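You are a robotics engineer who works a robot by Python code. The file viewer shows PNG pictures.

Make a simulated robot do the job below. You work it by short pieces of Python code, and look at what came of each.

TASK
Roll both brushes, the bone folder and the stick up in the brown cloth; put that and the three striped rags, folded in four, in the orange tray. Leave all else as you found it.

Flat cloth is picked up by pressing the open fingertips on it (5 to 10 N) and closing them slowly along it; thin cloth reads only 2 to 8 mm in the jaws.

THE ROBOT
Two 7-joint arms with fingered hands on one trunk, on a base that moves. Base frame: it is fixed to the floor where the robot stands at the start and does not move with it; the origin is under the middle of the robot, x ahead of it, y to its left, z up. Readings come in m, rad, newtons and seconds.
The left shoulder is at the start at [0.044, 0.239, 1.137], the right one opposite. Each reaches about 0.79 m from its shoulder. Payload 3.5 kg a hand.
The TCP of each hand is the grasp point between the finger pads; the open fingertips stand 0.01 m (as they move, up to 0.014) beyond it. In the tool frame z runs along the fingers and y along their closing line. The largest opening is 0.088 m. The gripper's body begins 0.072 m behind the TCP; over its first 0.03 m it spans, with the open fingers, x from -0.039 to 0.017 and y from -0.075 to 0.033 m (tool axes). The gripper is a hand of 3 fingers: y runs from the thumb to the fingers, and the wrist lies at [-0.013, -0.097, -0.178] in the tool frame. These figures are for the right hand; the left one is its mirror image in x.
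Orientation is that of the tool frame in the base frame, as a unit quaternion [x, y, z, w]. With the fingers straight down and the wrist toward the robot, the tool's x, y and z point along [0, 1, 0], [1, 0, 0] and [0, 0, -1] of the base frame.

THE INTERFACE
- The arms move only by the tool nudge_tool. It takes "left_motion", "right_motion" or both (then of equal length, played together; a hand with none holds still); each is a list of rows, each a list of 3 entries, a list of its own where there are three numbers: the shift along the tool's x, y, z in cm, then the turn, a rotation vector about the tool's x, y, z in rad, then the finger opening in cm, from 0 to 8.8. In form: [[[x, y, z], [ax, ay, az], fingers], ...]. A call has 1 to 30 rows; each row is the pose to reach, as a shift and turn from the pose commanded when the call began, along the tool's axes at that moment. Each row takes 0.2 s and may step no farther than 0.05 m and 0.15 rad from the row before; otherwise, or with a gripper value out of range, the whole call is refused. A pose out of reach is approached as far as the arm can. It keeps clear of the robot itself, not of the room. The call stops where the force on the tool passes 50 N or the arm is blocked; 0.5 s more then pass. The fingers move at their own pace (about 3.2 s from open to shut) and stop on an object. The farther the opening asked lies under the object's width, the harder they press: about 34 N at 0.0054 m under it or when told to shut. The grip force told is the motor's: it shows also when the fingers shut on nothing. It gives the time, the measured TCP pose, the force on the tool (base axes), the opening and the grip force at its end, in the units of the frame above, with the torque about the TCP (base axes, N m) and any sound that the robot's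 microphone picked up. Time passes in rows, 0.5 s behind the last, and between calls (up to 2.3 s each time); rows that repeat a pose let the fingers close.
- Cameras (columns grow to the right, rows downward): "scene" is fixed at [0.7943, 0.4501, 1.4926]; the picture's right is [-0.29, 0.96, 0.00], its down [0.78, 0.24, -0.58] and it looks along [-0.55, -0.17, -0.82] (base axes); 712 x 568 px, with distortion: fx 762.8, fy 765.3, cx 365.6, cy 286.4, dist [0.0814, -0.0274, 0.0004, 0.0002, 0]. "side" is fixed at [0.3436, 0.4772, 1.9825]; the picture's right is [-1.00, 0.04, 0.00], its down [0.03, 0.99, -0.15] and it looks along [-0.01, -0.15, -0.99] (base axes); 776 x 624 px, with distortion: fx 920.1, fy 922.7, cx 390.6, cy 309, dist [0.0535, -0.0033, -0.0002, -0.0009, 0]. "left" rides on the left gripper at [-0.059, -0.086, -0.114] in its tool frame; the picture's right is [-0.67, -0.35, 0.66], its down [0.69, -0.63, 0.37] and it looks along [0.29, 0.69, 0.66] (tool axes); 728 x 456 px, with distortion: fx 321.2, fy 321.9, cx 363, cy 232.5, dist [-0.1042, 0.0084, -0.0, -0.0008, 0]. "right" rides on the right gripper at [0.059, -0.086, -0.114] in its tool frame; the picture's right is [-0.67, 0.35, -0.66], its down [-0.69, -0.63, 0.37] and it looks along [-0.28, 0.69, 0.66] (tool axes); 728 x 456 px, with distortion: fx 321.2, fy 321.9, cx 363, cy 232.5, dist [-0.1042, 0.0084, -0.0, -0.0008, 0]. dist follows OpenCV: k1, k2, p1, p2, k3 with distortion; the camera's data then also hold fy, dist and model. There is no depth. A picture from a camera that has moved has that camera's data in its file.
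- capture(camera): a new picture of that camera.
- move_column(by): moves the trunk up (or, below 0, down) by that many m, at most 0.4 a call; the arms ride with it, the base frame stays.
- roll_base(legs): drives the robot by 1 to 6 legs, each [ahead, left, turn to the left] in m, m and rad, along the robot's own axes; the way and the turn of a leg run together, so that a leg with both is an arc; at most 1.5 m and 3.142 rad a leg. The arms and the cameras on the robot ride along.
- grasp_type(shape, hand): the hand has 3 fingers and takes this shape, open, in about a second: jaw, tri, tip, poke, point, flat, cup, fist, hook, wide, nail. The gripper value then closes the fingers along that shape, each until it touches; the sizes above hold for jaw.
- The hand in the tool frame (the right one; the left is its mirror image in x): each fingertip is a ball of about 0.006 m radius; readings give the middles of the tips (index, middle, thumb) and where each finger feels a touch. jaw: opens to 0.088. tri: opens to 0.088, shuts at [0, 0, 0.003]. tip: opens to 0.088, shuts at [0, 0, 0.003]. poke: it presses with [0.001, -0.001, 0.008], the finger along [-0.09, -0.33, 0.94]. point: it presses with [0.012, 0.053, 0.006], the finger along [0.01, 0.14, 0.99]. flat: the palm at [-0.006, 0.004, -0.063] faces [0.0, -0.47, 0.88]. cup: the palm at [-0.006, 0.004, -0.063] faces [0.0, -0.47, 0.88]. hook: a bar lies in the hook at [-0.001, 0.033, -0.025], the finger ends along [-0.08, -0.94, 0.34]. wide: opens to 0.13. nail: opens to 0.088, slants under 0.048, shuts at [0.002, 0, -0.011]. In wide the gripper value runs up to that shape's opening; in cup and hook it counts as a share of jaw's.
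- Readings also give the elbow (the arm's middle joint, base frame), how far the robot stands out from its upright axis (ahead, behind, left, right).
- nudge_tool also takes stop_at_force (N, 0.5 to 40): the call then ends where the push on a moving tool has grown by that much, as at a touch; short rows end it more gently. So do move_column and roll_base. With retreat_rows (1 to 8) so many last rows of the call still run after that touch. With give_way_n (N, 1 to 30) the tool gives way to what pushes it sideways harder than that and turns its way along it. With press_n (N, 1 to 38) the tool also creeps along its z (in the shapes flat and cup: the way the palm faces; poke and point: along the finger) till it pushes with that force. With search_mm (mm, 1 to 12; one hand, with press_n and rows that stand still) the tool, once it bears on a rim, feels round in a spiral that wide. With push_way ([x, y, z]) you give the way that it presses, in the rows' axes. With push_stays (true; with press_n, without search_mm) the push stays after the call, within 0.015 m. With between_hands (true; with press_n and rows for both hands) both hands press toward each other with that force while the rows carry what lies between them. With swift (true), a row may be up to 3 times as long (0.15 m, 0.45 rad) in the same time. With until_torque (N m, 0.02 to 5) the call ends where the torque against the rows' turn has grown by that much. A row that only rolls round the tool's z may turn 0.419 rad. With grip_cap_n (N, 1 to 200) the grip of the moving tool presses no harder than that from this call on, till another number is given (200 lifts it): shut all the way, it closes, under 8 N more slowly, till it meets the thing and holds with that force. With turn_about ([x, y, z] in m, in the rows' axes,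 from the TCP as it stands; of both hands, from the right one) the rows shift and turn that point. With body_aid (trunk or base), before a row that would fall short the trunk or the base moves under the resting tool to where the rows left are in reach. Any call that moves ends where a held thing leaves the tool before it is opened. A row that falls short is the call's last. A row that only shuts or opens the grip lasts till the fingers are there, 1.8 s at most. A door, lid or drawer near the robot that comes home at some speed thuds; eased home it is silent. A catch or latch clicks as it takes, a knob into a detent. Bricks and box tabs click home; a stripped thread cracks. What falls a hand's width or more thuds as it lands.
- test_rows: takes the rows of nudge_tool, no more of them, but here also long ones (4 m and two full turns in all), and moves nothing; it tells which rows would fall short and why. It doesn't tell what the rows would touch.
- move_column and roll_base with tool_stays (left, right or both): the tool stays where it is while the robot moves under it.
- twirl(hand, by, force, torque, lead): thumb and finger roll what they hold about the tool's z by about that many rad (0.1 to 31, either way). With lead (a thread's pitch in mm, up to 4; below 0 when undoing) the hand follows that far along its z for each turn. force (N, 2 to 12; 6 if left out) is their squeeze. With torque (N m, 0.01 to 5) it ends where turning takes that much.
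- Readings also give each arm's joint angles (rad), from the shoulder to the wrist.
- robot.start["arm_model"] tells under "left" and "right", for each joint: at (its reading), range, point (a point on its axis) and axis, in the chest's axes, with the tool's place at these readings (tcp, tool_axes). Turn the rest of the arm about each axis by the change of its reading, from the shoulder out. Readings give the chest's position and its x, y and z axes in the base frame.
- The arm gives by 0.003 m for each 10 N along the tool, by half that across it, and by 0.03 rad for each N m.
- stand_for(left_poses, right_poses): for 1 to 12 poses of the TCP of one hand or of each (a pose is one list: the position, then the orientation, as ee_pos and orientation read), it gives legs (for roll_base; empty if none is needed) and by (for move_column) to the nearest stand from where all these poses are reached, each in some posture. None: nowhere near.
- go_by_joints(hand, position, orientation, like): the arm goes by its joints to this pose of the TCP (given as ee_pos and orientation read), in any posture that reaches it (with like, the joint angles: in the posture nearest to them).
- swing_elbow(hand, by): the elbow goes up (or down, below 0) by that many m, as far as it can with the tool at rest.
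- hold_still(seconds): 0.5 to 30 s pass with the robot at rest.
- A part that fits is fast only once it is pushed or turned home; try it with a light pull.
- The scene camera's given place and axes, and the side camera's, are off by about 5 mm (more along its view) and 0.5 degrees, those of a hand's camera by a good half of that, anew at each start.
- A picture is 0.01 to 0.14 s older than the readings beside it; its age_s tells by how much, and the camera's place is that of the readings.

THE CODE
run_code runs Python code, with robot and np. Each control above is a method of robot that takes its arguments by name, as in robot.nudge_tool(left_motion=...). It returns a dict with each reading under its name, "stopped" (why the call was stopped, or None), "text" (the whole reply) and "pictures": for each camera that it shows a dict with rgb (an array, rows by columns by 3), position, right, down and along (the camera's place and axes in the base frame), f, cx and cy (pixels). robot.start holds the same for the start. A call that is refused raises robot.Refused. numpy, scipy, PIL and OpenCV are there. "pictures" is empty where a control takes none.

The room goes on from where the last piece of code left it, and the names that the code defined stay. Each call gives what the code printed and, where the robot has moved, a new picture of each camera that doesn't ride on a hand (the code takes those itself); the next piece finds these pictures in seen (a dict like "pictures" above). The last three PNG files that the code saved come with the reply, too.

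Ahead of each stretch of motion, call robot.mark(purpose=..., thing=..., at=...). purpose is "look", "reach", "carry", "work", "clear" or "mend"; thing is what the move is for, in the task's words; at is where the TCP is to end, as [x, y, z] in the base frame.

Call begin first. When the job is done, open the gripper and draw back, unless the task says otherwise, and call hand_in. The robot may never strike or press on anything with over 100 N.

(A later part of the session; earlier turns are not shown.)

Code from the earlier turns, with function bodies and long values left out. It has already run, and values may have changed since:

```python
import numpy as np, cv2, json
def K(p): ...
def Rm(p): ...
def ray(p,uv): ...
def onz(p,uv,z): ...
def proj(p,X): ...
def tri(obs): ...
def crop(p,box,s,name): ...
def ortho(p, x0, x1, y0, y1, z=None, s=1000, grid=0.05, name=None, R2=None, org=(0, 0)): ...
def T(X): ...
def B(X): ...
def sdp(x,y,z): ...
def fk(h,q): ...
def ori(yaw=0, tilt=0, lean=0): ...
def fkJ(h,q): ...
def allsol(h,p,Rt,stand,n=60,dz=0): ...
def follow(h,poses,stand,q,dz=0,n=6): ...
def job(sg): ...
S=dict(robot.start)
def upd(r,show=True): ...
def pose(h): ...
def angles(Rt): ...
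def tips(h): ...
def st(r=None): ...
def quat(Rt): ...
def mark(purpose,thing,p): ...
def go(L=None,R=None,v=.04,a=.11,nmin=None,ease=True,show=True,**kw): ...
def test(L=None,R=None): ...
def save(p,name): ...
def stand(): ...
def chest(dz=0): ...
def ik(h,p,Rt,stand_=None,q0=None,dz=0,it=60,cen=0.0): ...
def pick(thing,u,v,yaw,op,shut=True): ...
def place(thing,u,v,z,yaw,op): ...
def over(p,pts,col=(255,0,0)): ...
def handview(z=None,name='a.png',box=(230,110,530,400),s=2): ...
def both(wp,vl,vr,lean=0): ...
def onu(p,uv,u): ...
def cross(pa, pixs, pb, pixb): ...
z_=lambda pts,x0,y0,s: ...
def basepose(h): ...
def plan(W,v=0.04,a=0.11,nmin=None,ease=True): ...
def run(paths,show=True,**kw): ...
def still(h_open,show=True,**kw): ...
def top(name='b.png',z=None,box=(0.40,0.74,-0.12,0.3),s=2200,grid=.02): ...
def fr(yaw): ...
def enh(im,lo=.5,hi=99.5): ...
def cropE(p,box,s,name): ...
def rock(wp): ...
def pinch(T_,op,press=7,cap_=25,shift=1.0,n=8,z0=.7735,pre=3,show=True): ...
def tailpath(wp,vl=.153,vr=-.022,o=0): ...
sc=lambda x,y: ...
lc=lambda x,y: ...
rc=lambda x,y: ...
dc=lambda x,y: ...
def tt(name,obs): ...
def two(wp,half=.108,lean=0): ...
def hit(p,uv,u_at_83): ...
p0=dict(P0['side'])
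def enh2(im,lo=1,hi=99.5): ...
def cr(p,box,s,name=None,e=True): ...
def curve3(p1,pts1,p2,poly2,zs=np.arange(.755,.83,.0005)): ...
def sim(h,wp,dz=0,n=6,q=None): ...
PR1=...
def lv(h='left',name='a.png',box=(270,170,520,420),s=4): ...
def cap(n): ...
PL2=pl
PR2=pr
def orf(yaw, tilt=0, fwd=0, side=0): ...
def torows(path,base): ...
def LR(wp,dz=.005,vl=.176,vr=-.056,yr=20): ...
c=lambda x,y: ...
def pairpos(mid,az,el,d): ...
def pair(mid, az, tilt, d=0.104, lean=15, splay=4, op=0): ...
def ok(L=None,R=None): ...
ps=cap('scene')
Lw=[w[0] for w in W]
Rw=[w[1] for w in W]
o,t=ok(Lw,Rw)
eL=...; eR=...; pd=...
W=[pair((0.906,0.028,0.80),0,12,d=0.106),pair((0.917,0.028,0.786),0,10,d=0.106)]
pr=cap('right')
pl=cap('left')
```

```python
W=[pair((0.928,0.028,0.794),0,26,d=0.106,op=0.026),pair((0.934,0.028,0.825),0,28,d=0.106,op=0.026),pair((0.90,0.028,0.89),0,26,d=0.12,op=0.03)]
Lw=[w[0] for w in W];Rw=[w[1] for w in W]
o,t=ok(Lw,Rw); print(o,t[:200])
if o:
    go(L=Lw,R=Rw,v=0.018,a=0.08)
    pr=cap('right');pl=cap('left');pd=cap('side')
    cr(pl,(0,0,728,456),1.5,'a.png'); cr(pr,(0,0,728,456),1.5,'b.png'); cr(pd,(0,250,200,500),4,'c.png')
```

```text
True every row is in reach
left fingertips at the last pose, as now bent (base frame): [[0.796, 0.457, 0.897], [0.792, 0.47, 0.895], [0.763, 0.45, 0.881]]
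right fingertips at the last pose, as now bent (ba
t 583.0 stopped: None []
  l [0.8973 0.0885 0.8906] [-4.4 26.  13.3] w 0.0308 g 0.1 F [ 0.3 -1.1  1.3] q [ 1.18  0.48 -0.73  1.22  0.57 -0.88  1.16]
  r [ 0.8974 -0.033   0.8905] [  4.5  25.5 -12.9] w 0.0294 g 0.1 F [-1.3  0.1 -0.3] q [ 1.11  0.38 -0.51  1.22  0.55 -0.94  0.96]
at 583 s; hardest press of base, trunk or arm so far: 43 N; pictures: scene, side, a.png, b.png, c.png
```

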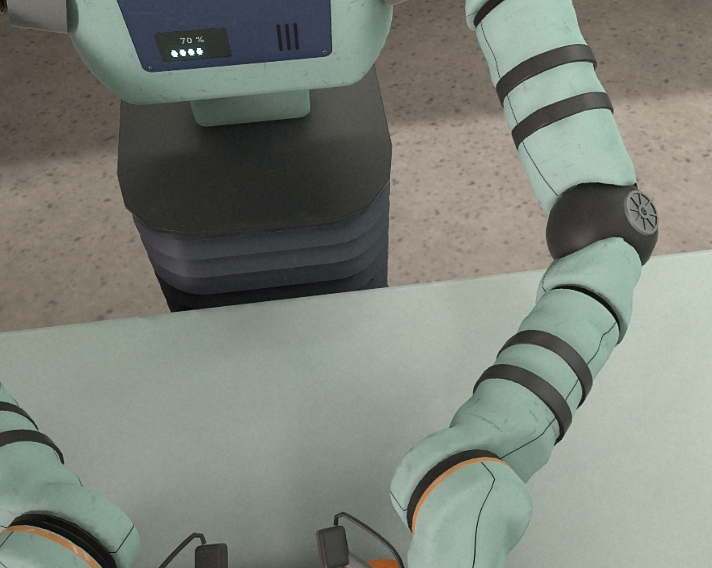

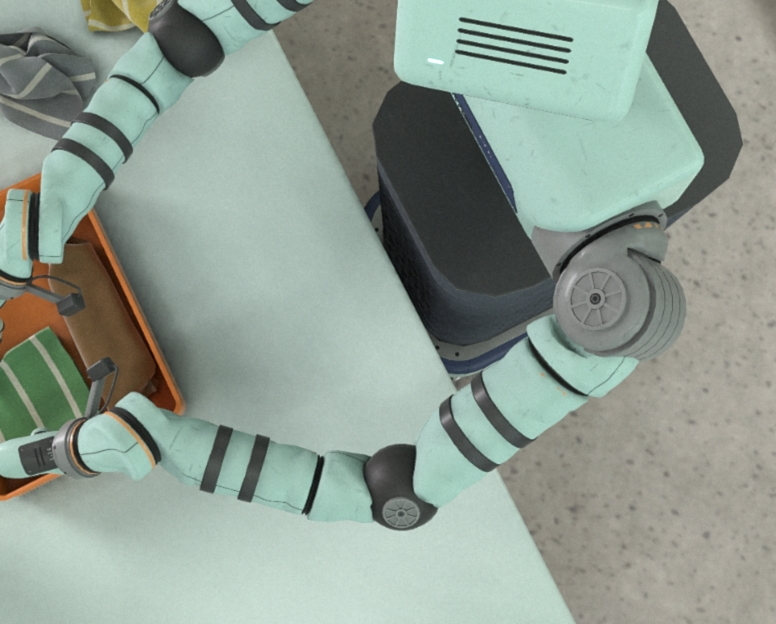

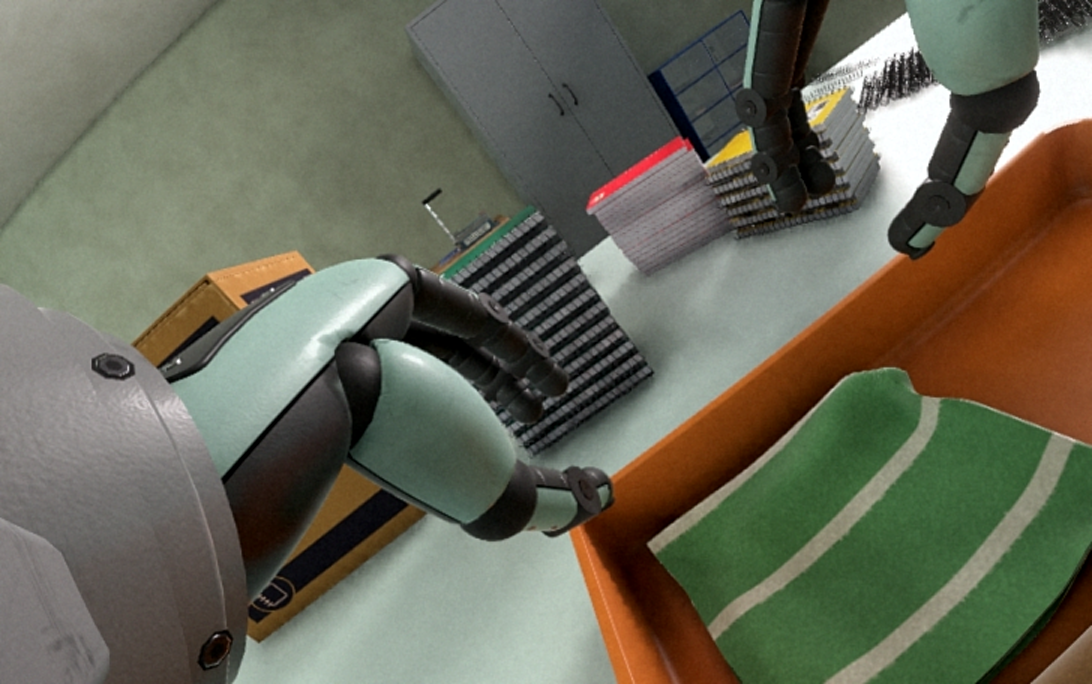

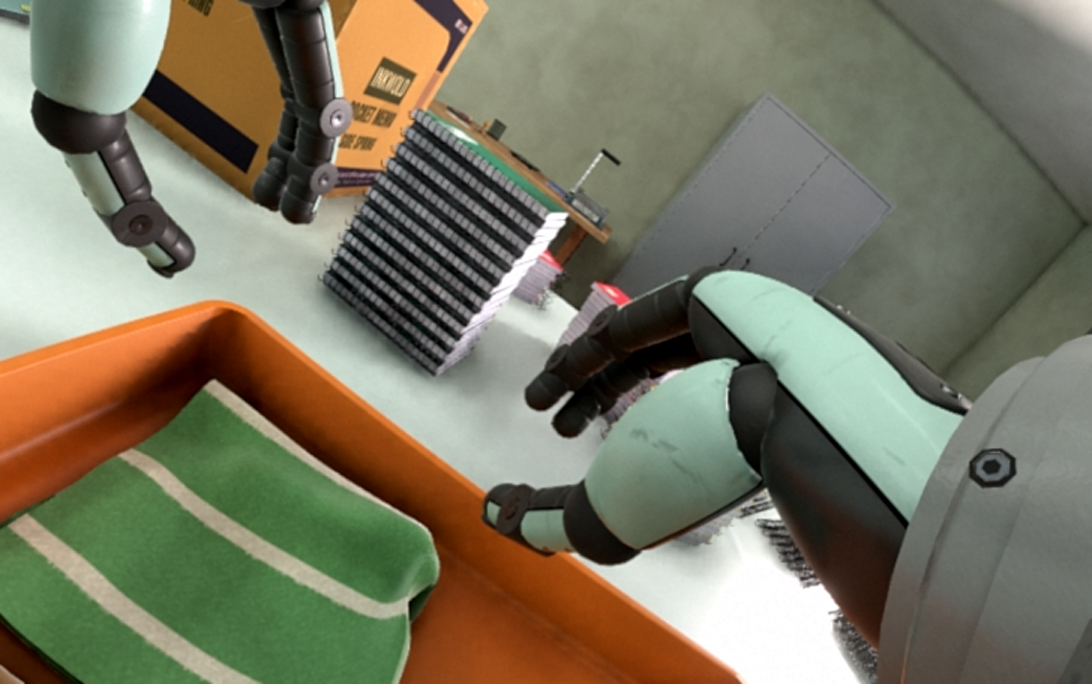

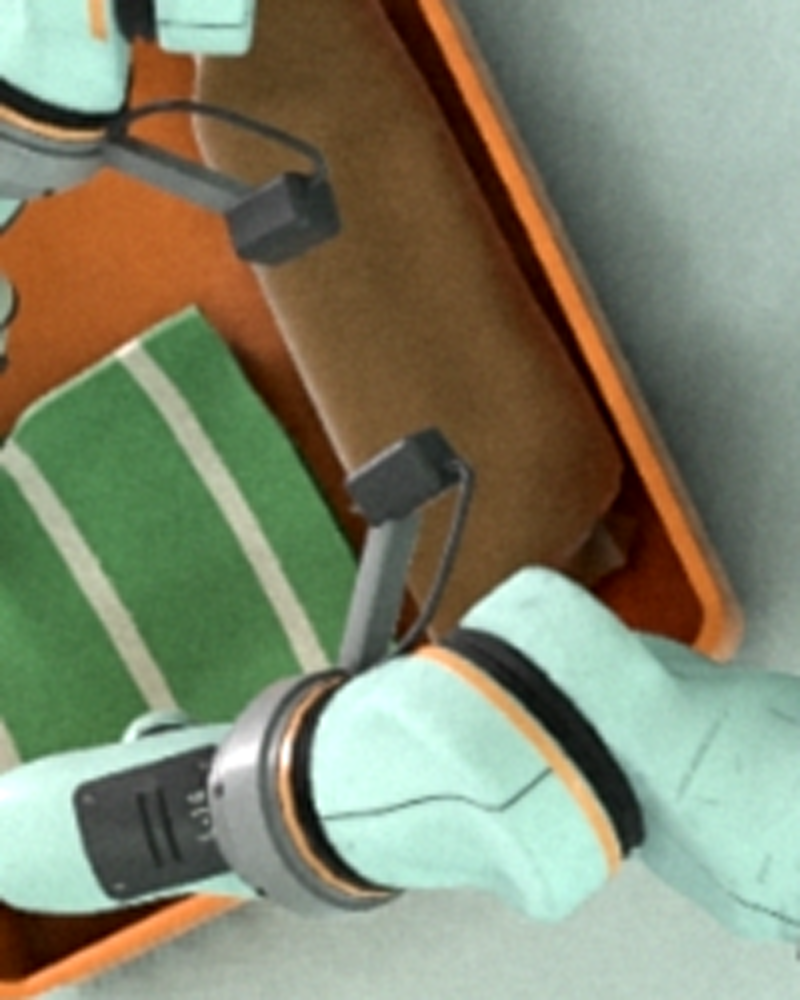

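```python
tt('far-left',[(pl,(432,362)),(pr,(142,254))])
tt('far-right',[(pl,(598,246)),(pr,(290,366))])
tt('s2 right',[(pl,(622,266)),(pr,(272,404))])
tt('s2 left',[(pl,(474,424)),(pr,(83,302))])
print(T(onz(pd,(48.5,326.5),0.772)))
for nm in ['p0','PR1','PR2','PL2']:
    p=globals()[nm]; print(nm,p['rgb'].shape,np.round(T(p['position']),3))
cr(p0,(0,0,260,170),4.2,'a.png')
cr(PR1,(0,0,728,456),1.6,'b.png')
cr(PR2,(0,0,728,456),1.6,'c.png')
```

```text
far-left [0.95   0.0997 0.781 ] [array([1.2, 1.4]), array([ 1.2, -1.4])]
far-right [ 0.9204 -0.0356  0.8072] [array([-3.2, -3.2]), array([-2.7,  3.7])]
s2 right [ 0.9102 -0.0412  0.7858] [array([0.4, 0.4]), array([ 0.3, -0.5])]
s2 left [0.9036 0.0983 0.76  ] [array([0.8, 1.1]), array([ 0.9, -1. ])]
[ 0.8367 -0.0594  0.772 ]
p0 (624, 776, 3) [0.509 0.289 1.982]
PR1 (456, 728, 3) [ 0.476 -0.352  1.033]
PR2 (456, 728, 3) [ 0.476 -0.352  1.232]
PL2 (456, 728, 3) [ 0.5   -0.025  1.04 ]
at 583 s; hardest press of base, trunk or arm so far: 43 N; pictures: a.png, b.png, c.png
```

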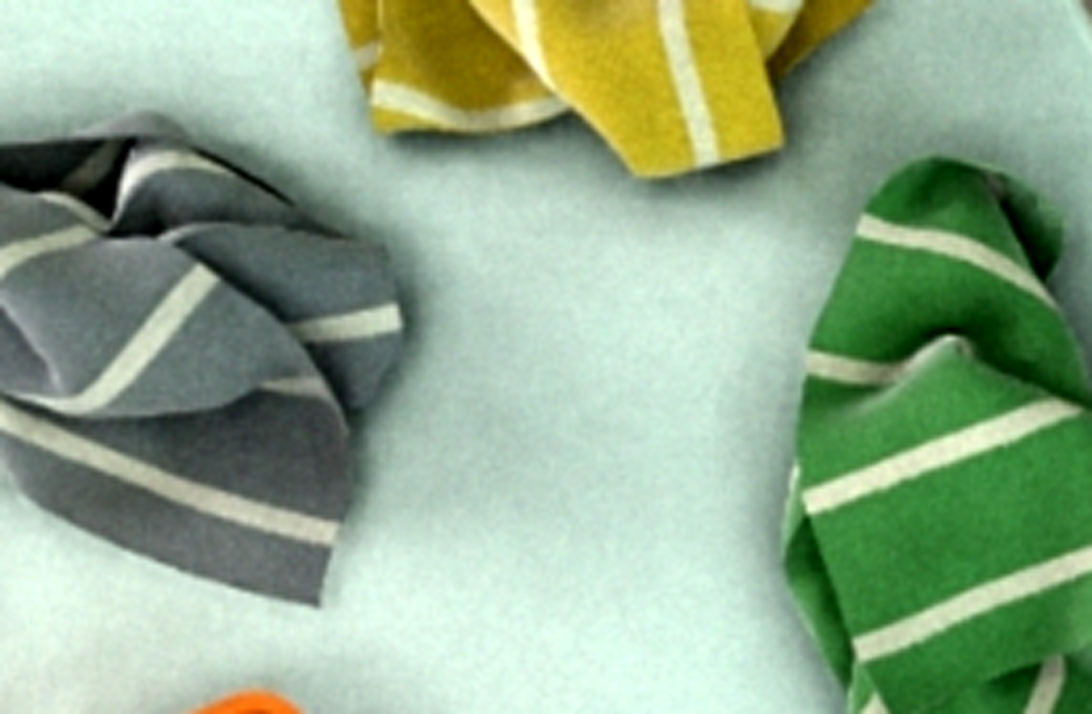

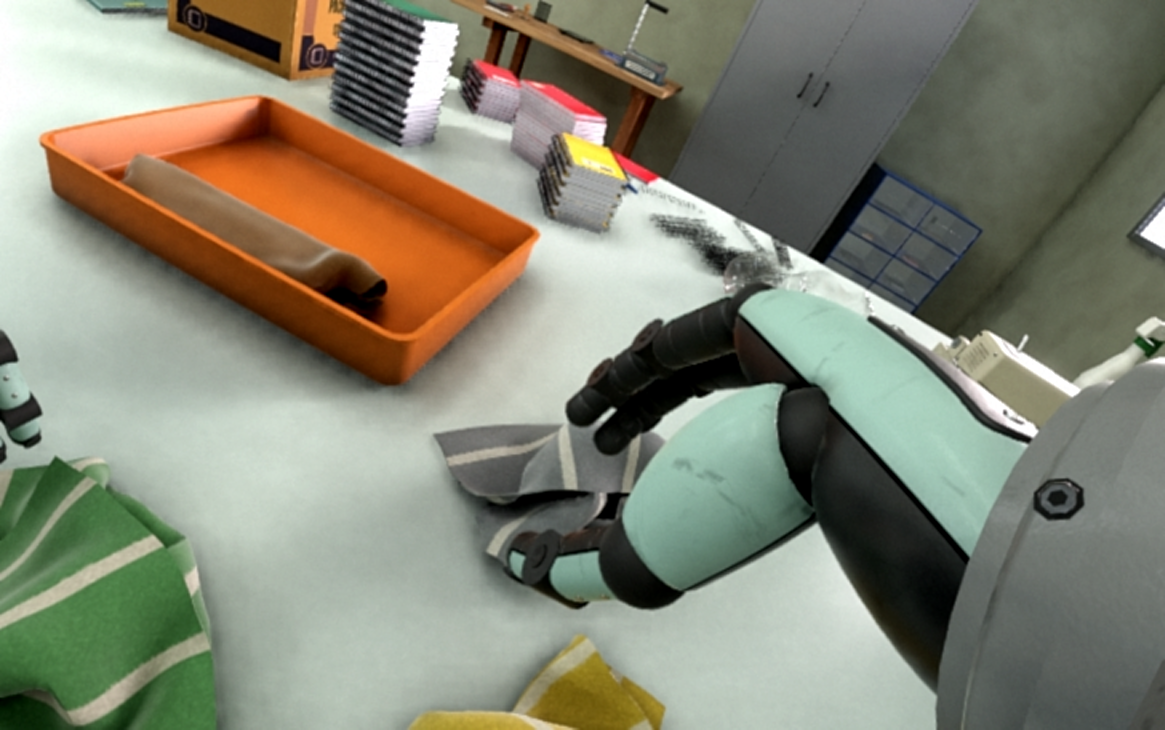

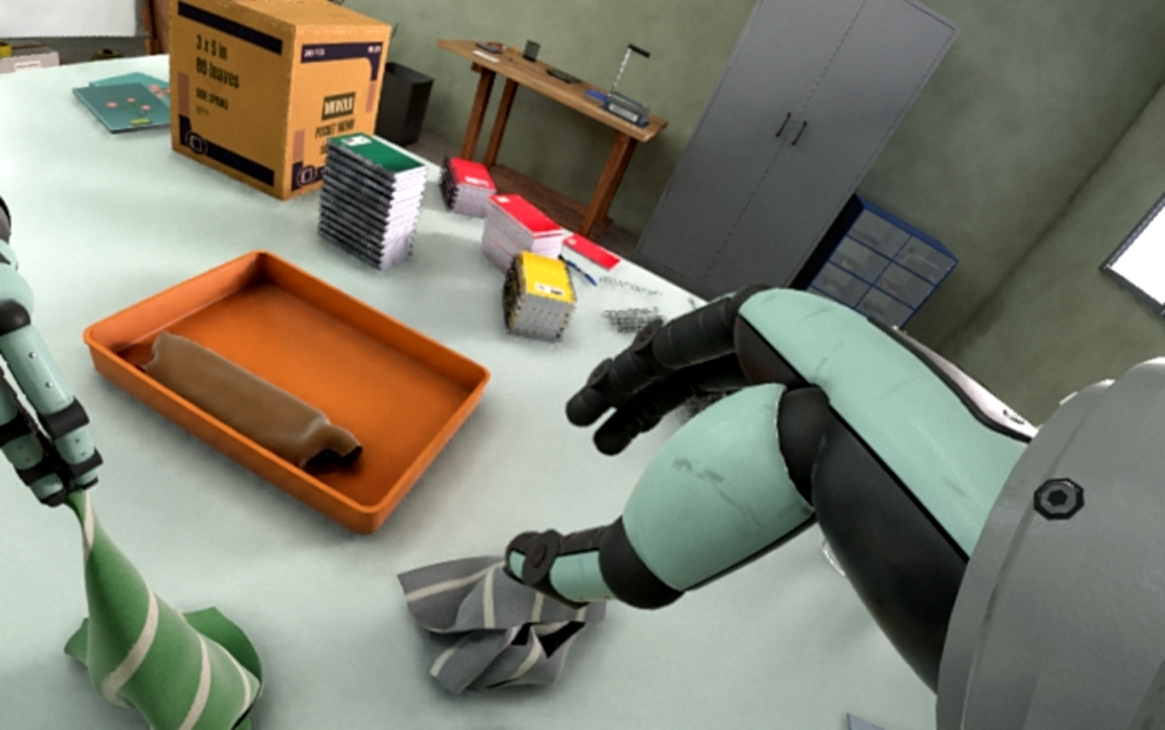

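```python
cr(pl,(500,220,700,360),5,'a.png'); cr(pr,(190,310,350,456),6,'b.png')
tt('a',[(pl,(568,250)),(pr,(283,352))])
tt('b',[(pl,(604,249)),(pr,(291,380))])
cr(PL2,(0,0,728,456),1.6,'c.png')
```

```text
a [ 0.9421 -0.0285  0.7962] [array([0.2, 0.2]), array([ 0.2, -0.3])]
b [ 0.9261 -0.0434  0.7936] [array([-1.5, -1.4]), array([-1.1,  1.7])]
at 583 s; hardest press of base, trunk or arm so far: 43 N; pictures: a.png, b.png, c.png
```

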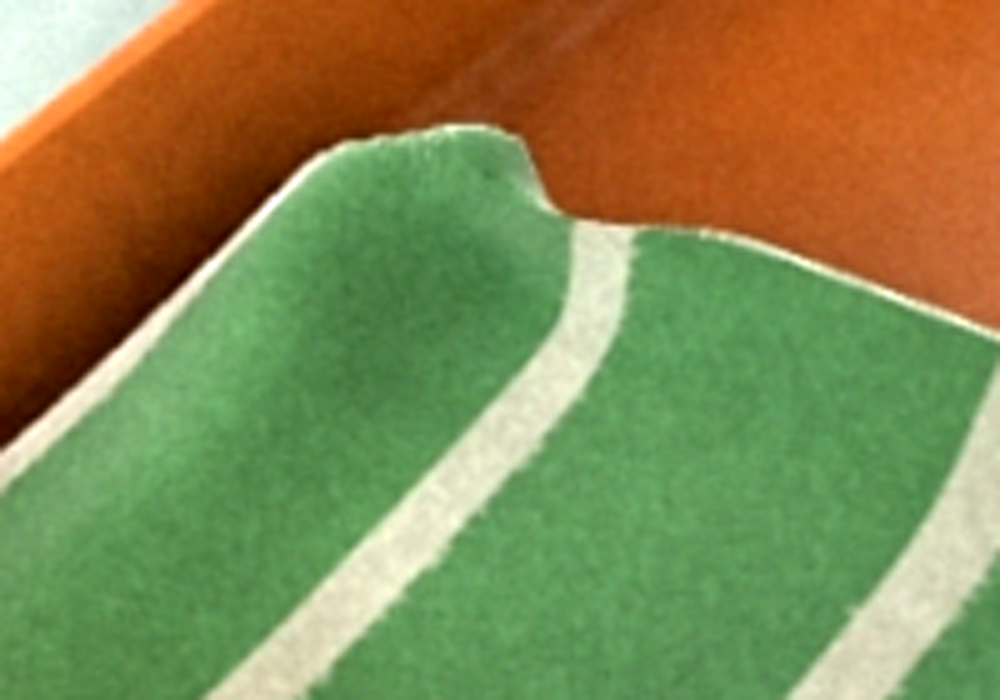

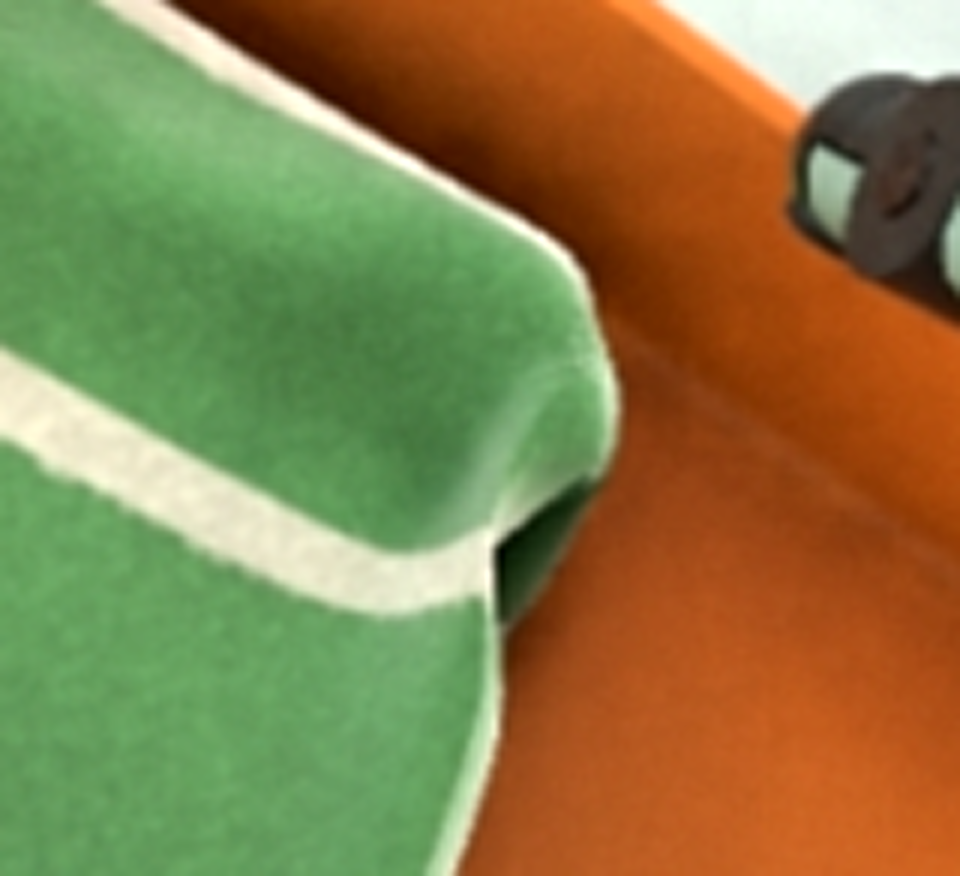

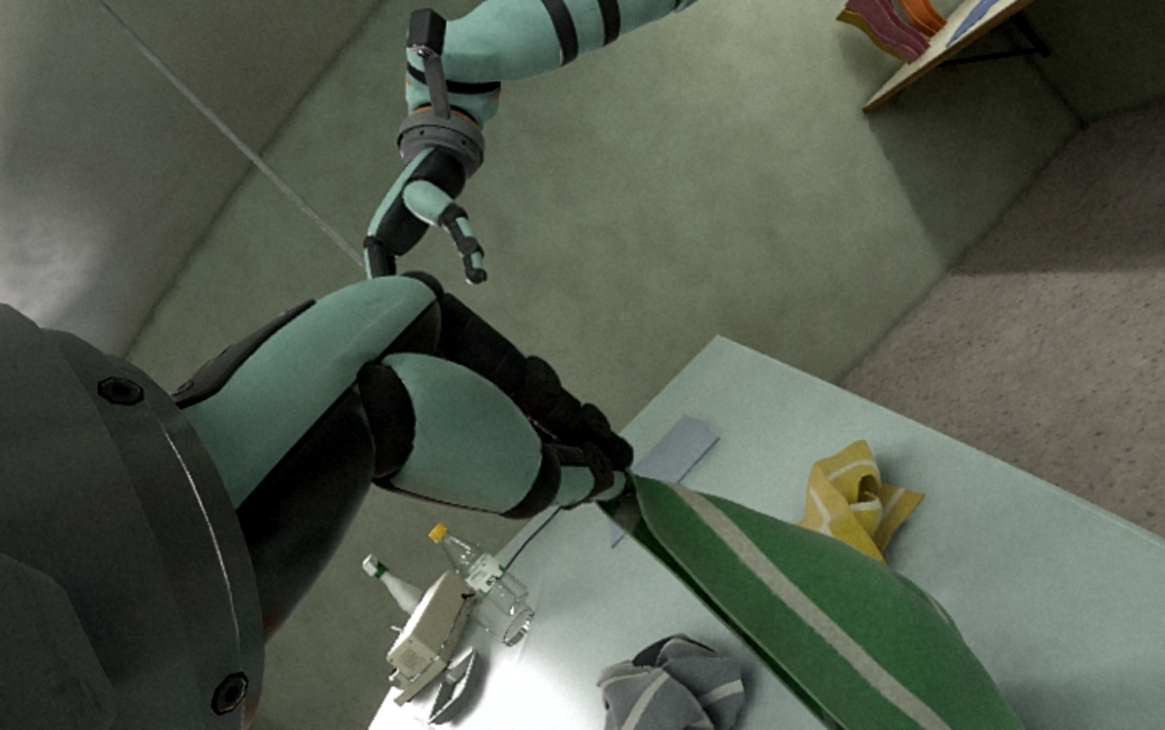

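```python
tt('grey C1',[(p0,(76.2,144)),(PR1,(270.5,271)),(PR2,(248.5,359))])
tt('grey s1',[(p0,(80,127)),(PR1,(279.5,288.5)),(PR2,(253.5,372.5))])
tt('grey s3',[(p0,(49,65)),(PR1,(356,306)),(PR2,(307,391))])
tt('yel Y1',[(p0,(186,35)),(PL2,(578,309))])
cr(PR2,(235,325,400,445),6.5,'a.png')
cr(PR1,(255,250,430,380),6,'b.png')
cr(PL2,(360,260,600,456),4.5,'c.png')
```

```text
grey C1 [ 0.7088 -0.2761  0.7567] [array([-1.3, -0.4]), array([0.3, 0.9]), array([-1.3, -0.1])]
grey s1 [ 0.694  -0.2951  0.7572] [array([-1. , -0.2]), array([-0.2,  0. ]), array([-0.6,  0.5])]
grey s3 [ 0.6897 -0.3746  0.7944] [array([-1.2, -0.4]), array([0.3, 0.5]), array([-1.2,  0.2])]
yel Y1 [ 0.4828 -0.2993  0.8403] [array([19.1, -2.8]), array([-24.9,  13.5])]
at 583 s; hardest press of base, trunk or arm so far: 43 N; pictures: a.png, b.png, c.png
```

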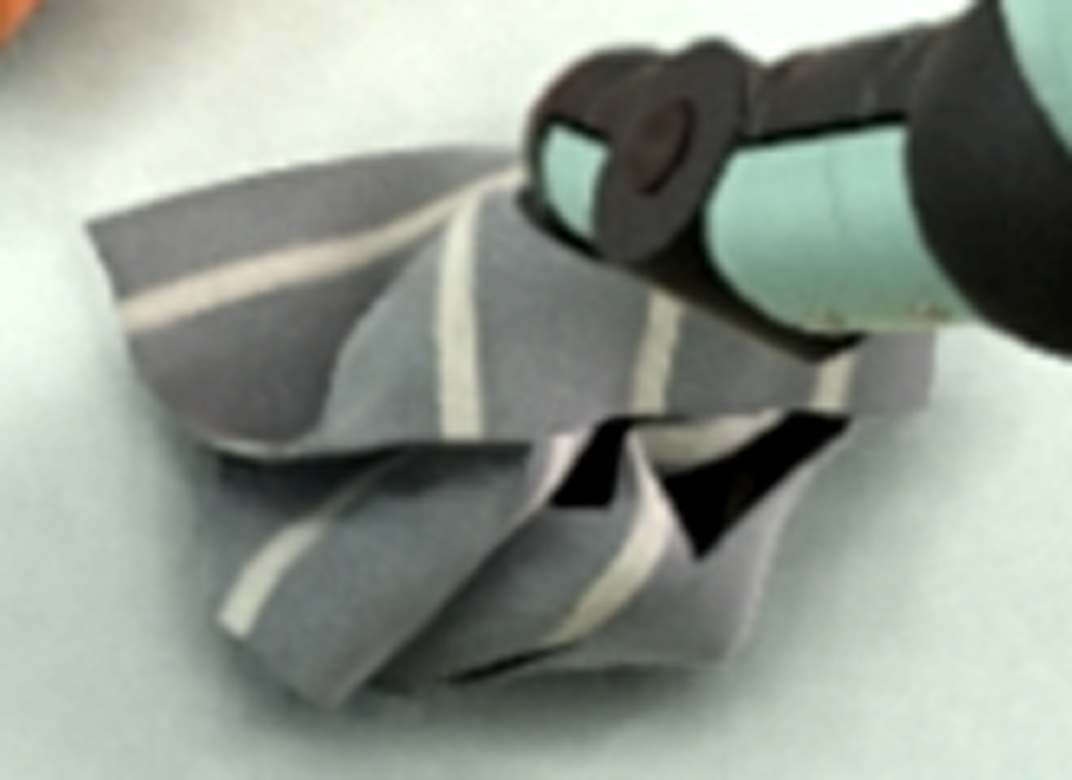

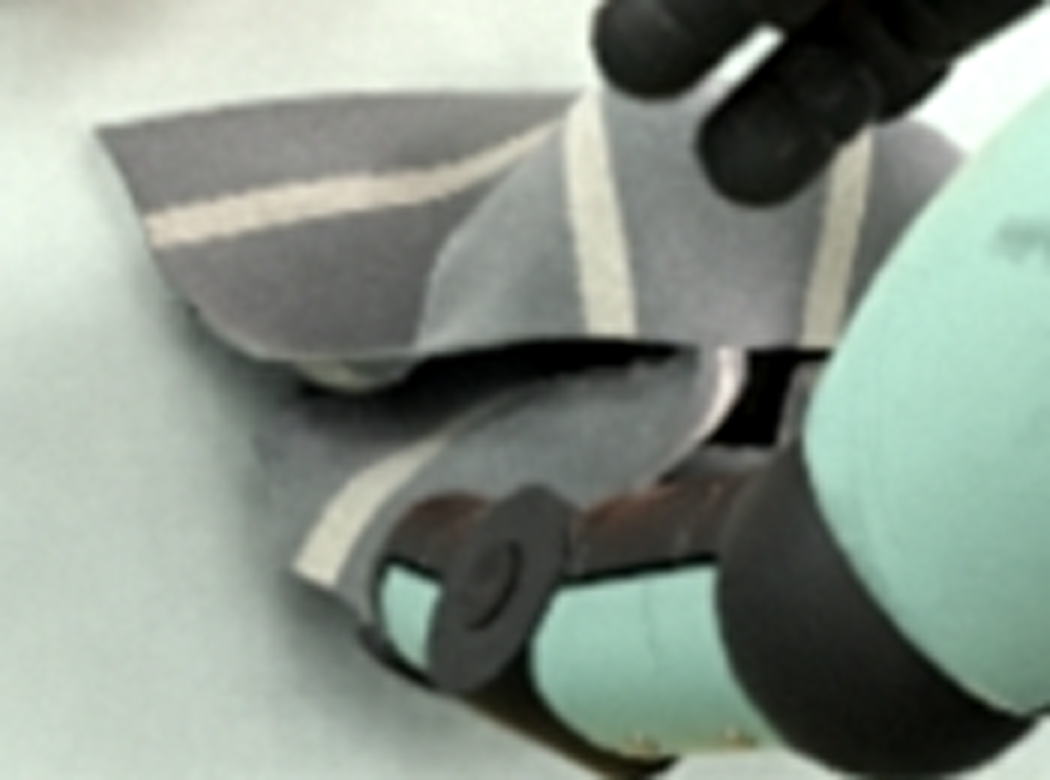

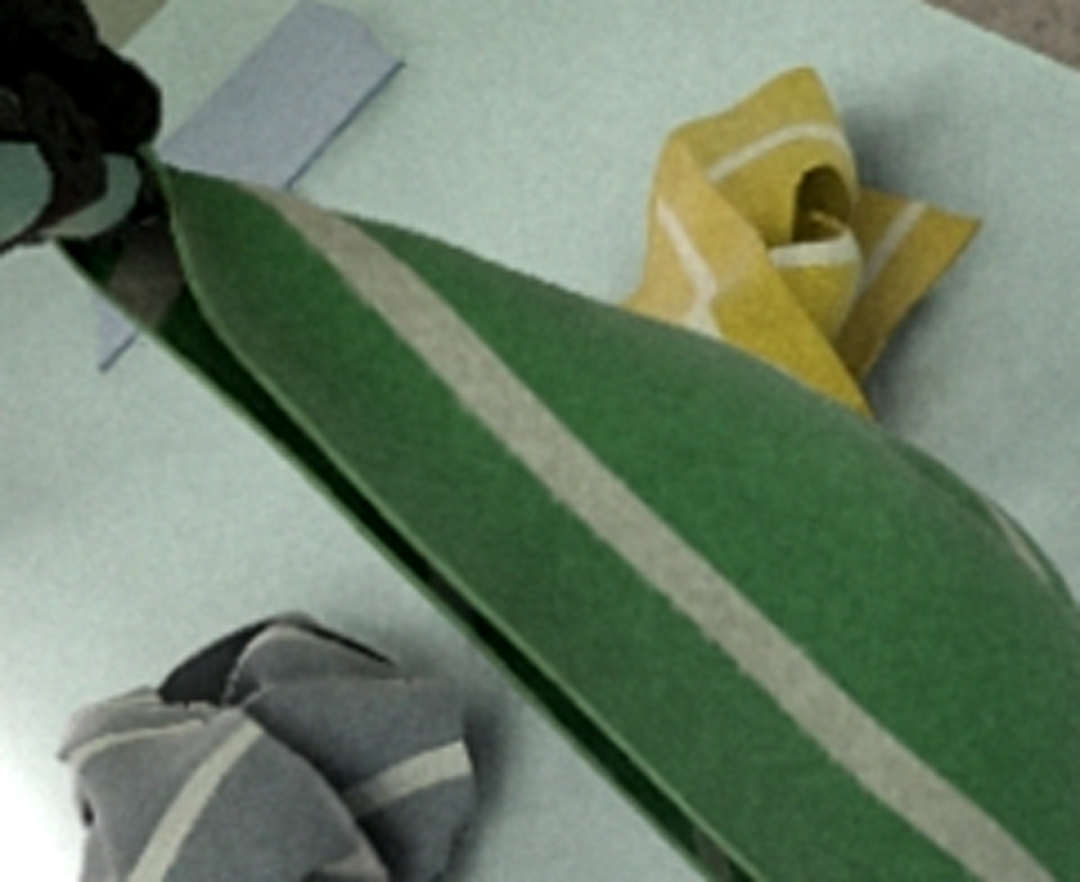

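```python
mark('reach','grey rag',(0.76,-0.46,0.90))
r=robot.move_column(by=0.09); upd(r); print(r['stopped'])
r=robot.roll_base(legs=[[0.0,-0.165,0]]); upd(r); print(r['stopped']); st()
print(T([r['robot x, y, heading'][0],r['robot x, y, heading'][1],0]),r['robot x, y, heading'][2],chest()[0])
pl=cap('left'); PL3=pl; pr=cap('right'); PR3=pr
cr(pl,(0,0,728,456),1.5,'a.png'); cr(pr,(0,0,728,456),1.5,'b.png')
tt('C2?',[(PR2,(378,388)),(PL2,(373,428))])
```

```text
t 584.6 stopped: None []
  l [0.8982 0.0881 0.9793] [-4.9 25.7 12.8] w 0.0308 g 0.0 F [ 0.  -1.3  2.6] q [ 1.08  0.22 -0.37  0.94  0.5  -0.8   0.73]
  r [ 0.8992 -0.0325  0.9788] [  4.3  25.4 -12.9] w 0.0294 g 0.0 F [-2.1  1.6  1.6] q [ 1.06  0.17 -0.25  0.94  0.47 -0.82  0.64]
None
t 585.9 stopped: None []
  l [ 0.8981 -0.081   0.981 ] [-5.  25.8 12.3] w 0.0308 g 0.0 F [ 0.2 -0.7  2.3] q [ 1.08  0.22 -0.37  0.95  0.5  -0.8   0.73]
  r [ 0.8982 -0.2018  0.9801] [  4.1  25.6 -13.3] w 0.0294 g 0.2 F [-1.3 -0.5  0.8] q [ 1.06  0.16 -0.25  0.94  0.46 -0.83  0.64]
None
  l [ 0.8981 -0.081   0.981 ] [-5.  25.8 12.3] w 0.0308 g 0.0 F [ 0.2 -0.7  2.3] q [ 1.08  0.22 -0.37  0.95  0.5  -0.8   0.73]
  r [ 0.8982 -0.2018  0.9801] [  4.1  25.6 -13.3] w 0.0294 g 0.2 F [-1.3 -0.5  0.8] q [ 1.06  0.16 -0.25  0.94  0.46 -0.83  0.64]
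[ 0.1557 -0.1306  0.    ] 0.429 [ 0.1578 -0.1425  1.199 ]
C2? [ 0.7752 -0.4729  0.7768] [array([  1.3, -10.9]), array([ 9.4, -4.5])]
at 586 s; hardest press of base, trunk or arm so far: 43 N; pictures: scene, side, a.png, b.png
```

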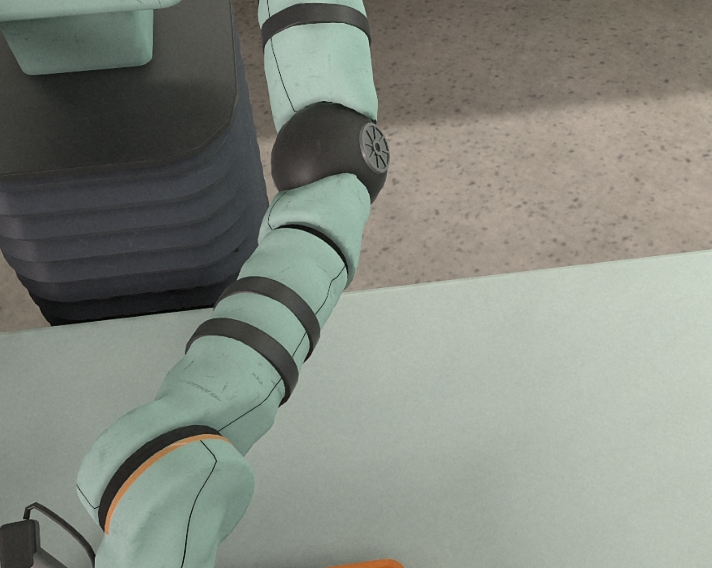

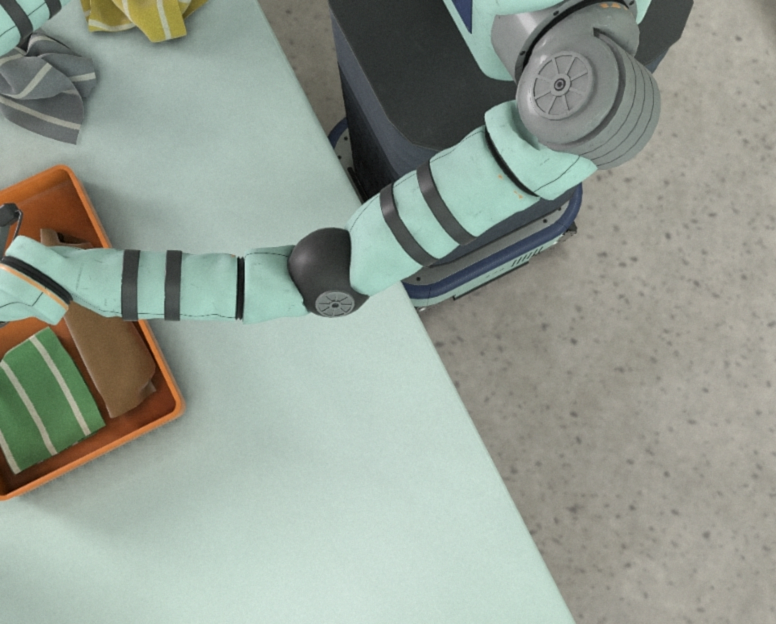

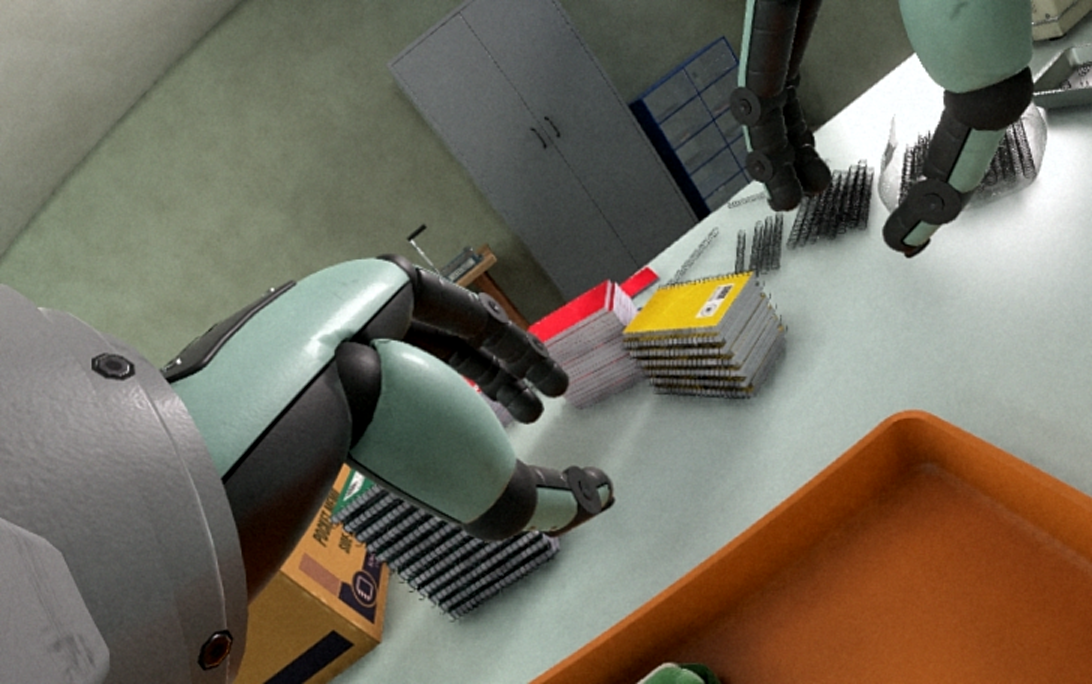

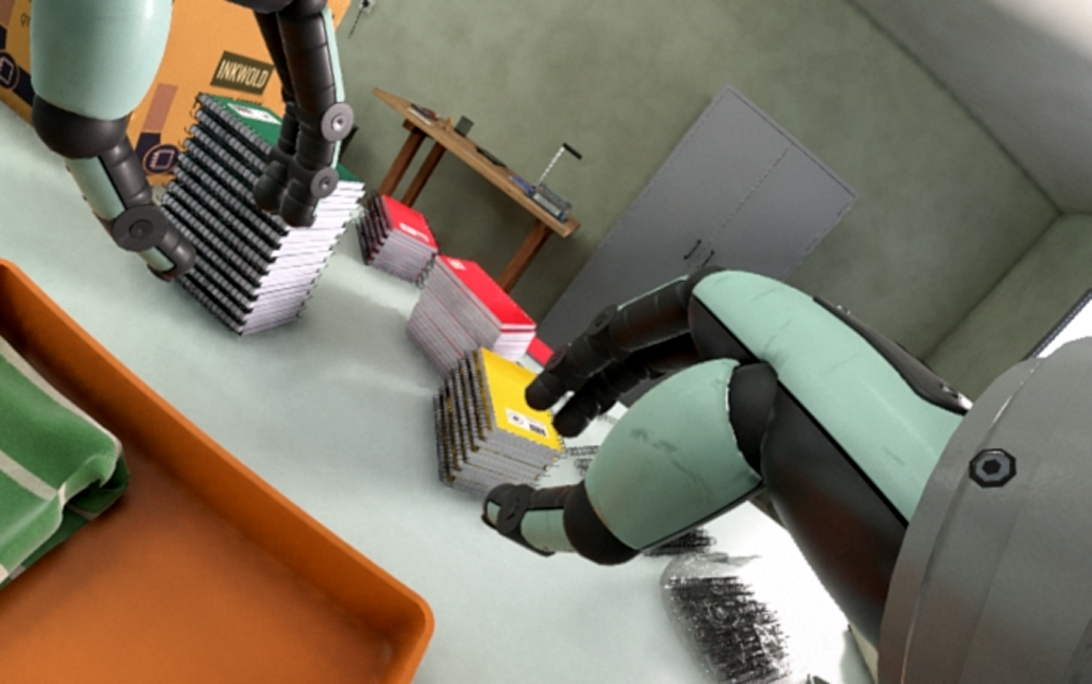

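```python
Lw=[((0.76,-0.16,0.95),ori(-20,18,10),0.034),((0.685,-0.245,0.87),ori(-40,10,8),0.034)]
Rw=[((0.79,-0.37,0.96),ori(18,18,-8),0.034),((0.735,-0.505,0.87),ori(35,12,-3),0.034)]
sim('left',Lw,n=3); sim('right',Rw,n=3)
o,t=ok(Lw,Rw); print(o,t[:200])
if o:
    mark('reach','grey rag',Rw[-1][0])
    go(L=Lw,R=Rw,v=0.04,a=0.1)
    print(T(S['left_elbow']),T(S['right_elbow']))
    pl=cap('left'); PL4=pl; pr=cap('right'); PR4=pr
    cr(pl,(0,0,728,456),1.6,'a.png'); cr(pr,(0,0,728,456),1.6,'b.png')
```

```text
l [ 0.76 -0.16  0.95] [-20.  18.  10.] [ 0.82  0.19 -0.47  1.48  0.66 -1.21  0.79] 0.0 [0.43 0.11 0.99]
l [ 0.685 -0.245  0.87 ] [-40.  10.   8.] [ 0.84  0.11 -0.7   1.34  0.84 -1.11  0.56] 0.0 [0.42 0.08 0.99]
r [ 0.79 -0.37  0.96] [18. 18. -8.] [ 0.69  0.57 -0.16  1.49  1.13 -1.2   0.33] 0.0 [ 0.4  -0.52  1.  ]
r [ 0.735 -0.505  0.87 ] [35. 12. -3.] [ 0.54  0.75 -0.07  1.22  1.66 -1.24 -0.41] 0.0 [ 0.35 -0.57  1.01]
True every row is in reach
left fingertips at the last pose, as now bent (base frame): [[0.741, 0.058, 0.872], [0.745, 0.071, 0.87], [0.701, 0.074, 0.865]]
right fingertips at the last pose, as now bent (b
t 589.2 stopped: None []
  l [ 0.6839 -0.2411  0.8706] [-39.9  10.2   8.1] w 0.0343 g 0.1 F [-0.2 -1.   2.1] q [ 0.92  0.19 -0.84  1.35  0.87 -1.04  0.68]
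  r [ 0.7344 -0.5011  0.8715] [35.  11.8 -3.1] w 0.0336 g 0.0 F [-2.3 -0.6  1.6] q [ 0.54  0.76 -0.08  1.21  1.69 -1.23 -0.42]
[0.4406 0.1028 1.008 ] [ 0.3513 -0.5631  1.016 ]
at 589 s; hardest press of base, trunk or arm so far: 43 N; pictures: scene, side, a.png, b.png
```

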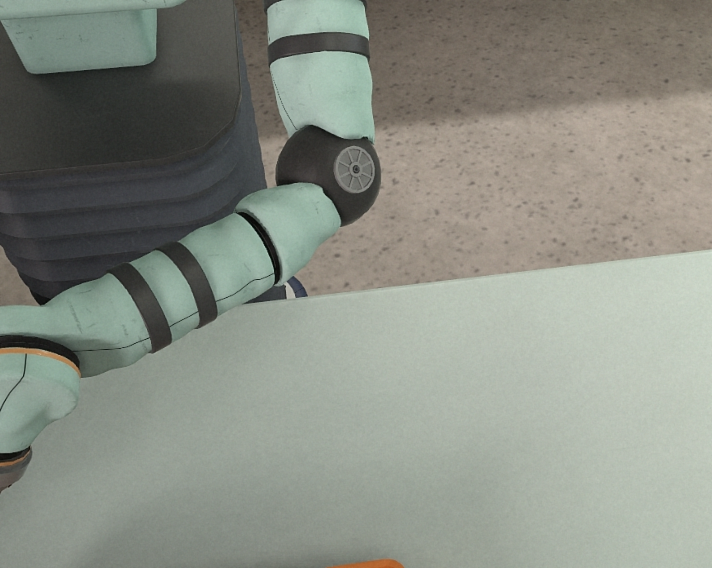

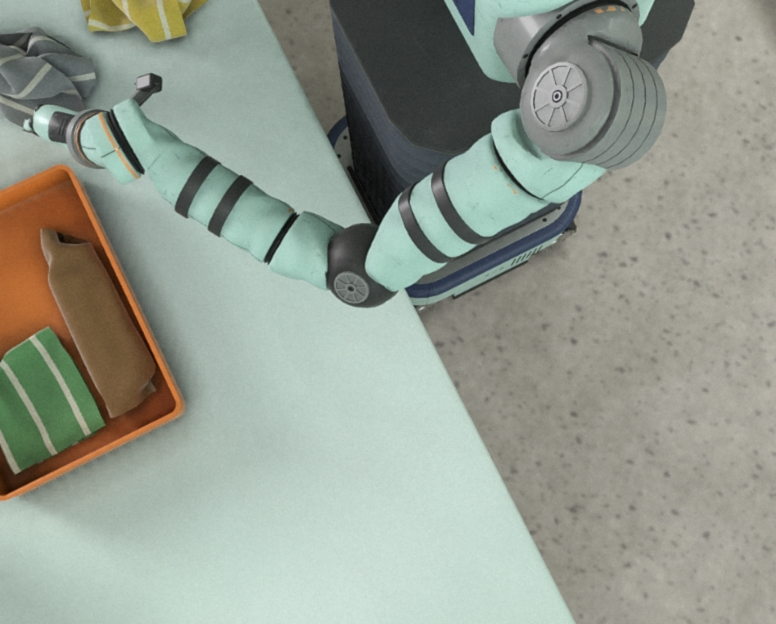

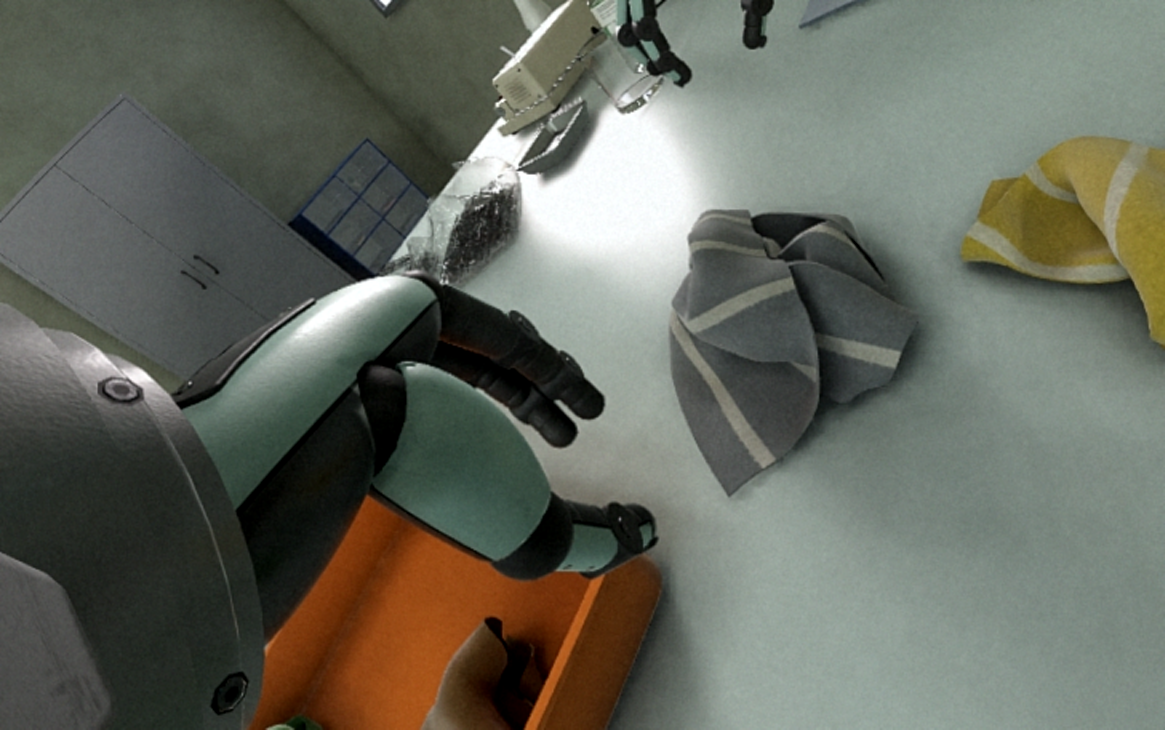

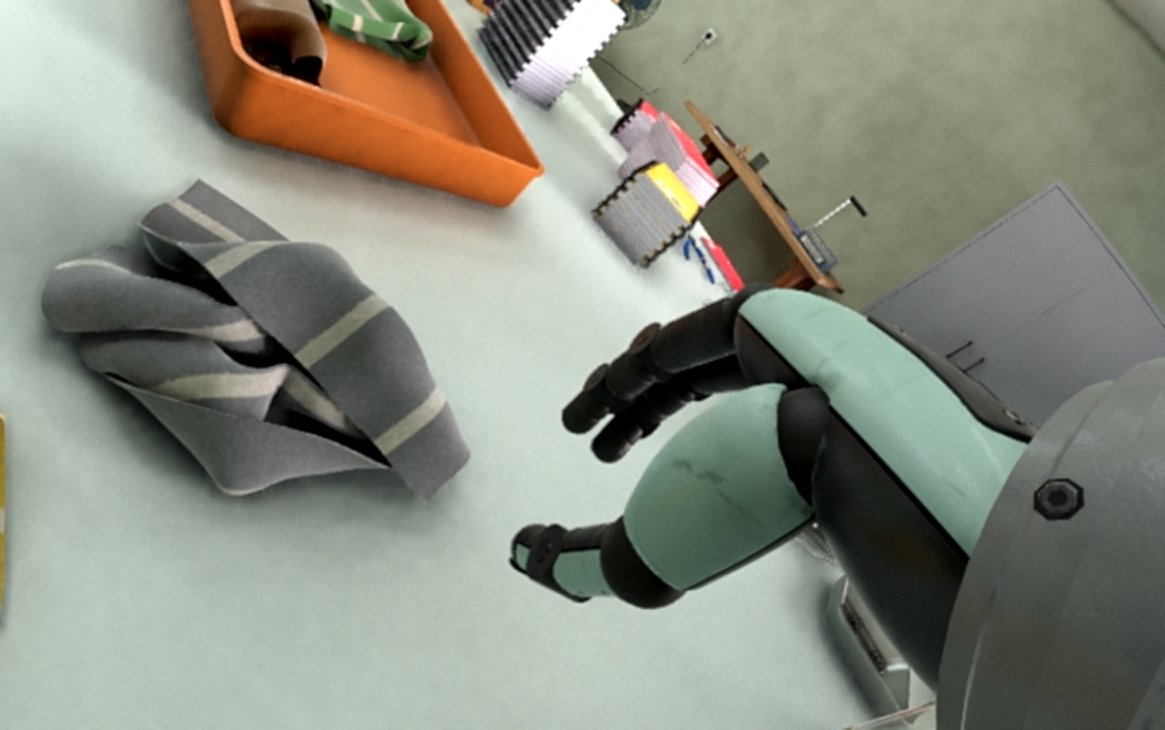

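```python
tt('C2',[(pr,(266,312)),(pl,(468,131)),(PR2,(378,388))])
tt('C2 rl',[(pr,(266,312)),(pl,(468,131))])
tt('s5',[(pr,(236,280))  ,(PR2,(363,388))])
tt('s4',[(pr,(187.5,225)),(pl,(478,159)),(PR2,(335,388.5))])
tt('s3',[(pr,(130.5,169.5)),(pl,(495,178)),(PR2,(306,392.5))])
tt('s2',[(pr,(92,144)),(pl,(511,234))])
tt('s1',[(pr,(107.5,125.5)),(pl,(481,290))])
tt('C1',[(pr,(124,112)),(pl,(455,310)),(p0,(76.2,144))])
tt('E at C2',[(pr,(294,285)),(pl,(441,131))])
cr(pr,(150,180,330,340),6,'a.png'); cr(pl,(400,110,600,330),4.5,'b.png')
```

```text
C2 [ 0.7552 -0.474   0.7765] [array([-1. ,  2.6]), array([-2.2, -1.1]), array([-1.3,  0.3])]
C2 rl [ 0.7544 -0.4729  0.7763] [array([-2.6,  1.4]), array([-1.9, -0.4])]
s5 [ 0.7352 -0.4497  0.7912] [array([ 1.5, -0.4]), array([-0.3,  0.6])]
s4 [ 0.7144 -0.4087  0.7923] [array([0.8, 2.1]), array([ 0.3, -1.6]), array([-1.5, -0.6])]
s3 [ 0.6852 -0.3735  0.8016] [array([0.7, 1.7]), array([ 1. , -1.4]), array([-1. , -0.9])]
s2 [ 0.6723 -0.3349  0.7805] [array([-1.2,  0.3]), array([-1. , -0.1])]
s1 [ 0.6915 -0.2958  0.7619] [array([-0.4,  0.1]), array([-0.4, -0.1])]
C1 [ 0.7074 -0.275   0.7601] [array([-0.2,  0.1]), array([-0.1,  2.2]), array([-0.8, -1. ])]
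E at C2 [ 0.7762 -0.4628  0.7916] [array([-1.4,  0.8]), array([-1. , -0.3])]
at 589 s; hardest press of base, trunk or arm so far: 43 N; pictures: a.png, b.png
```

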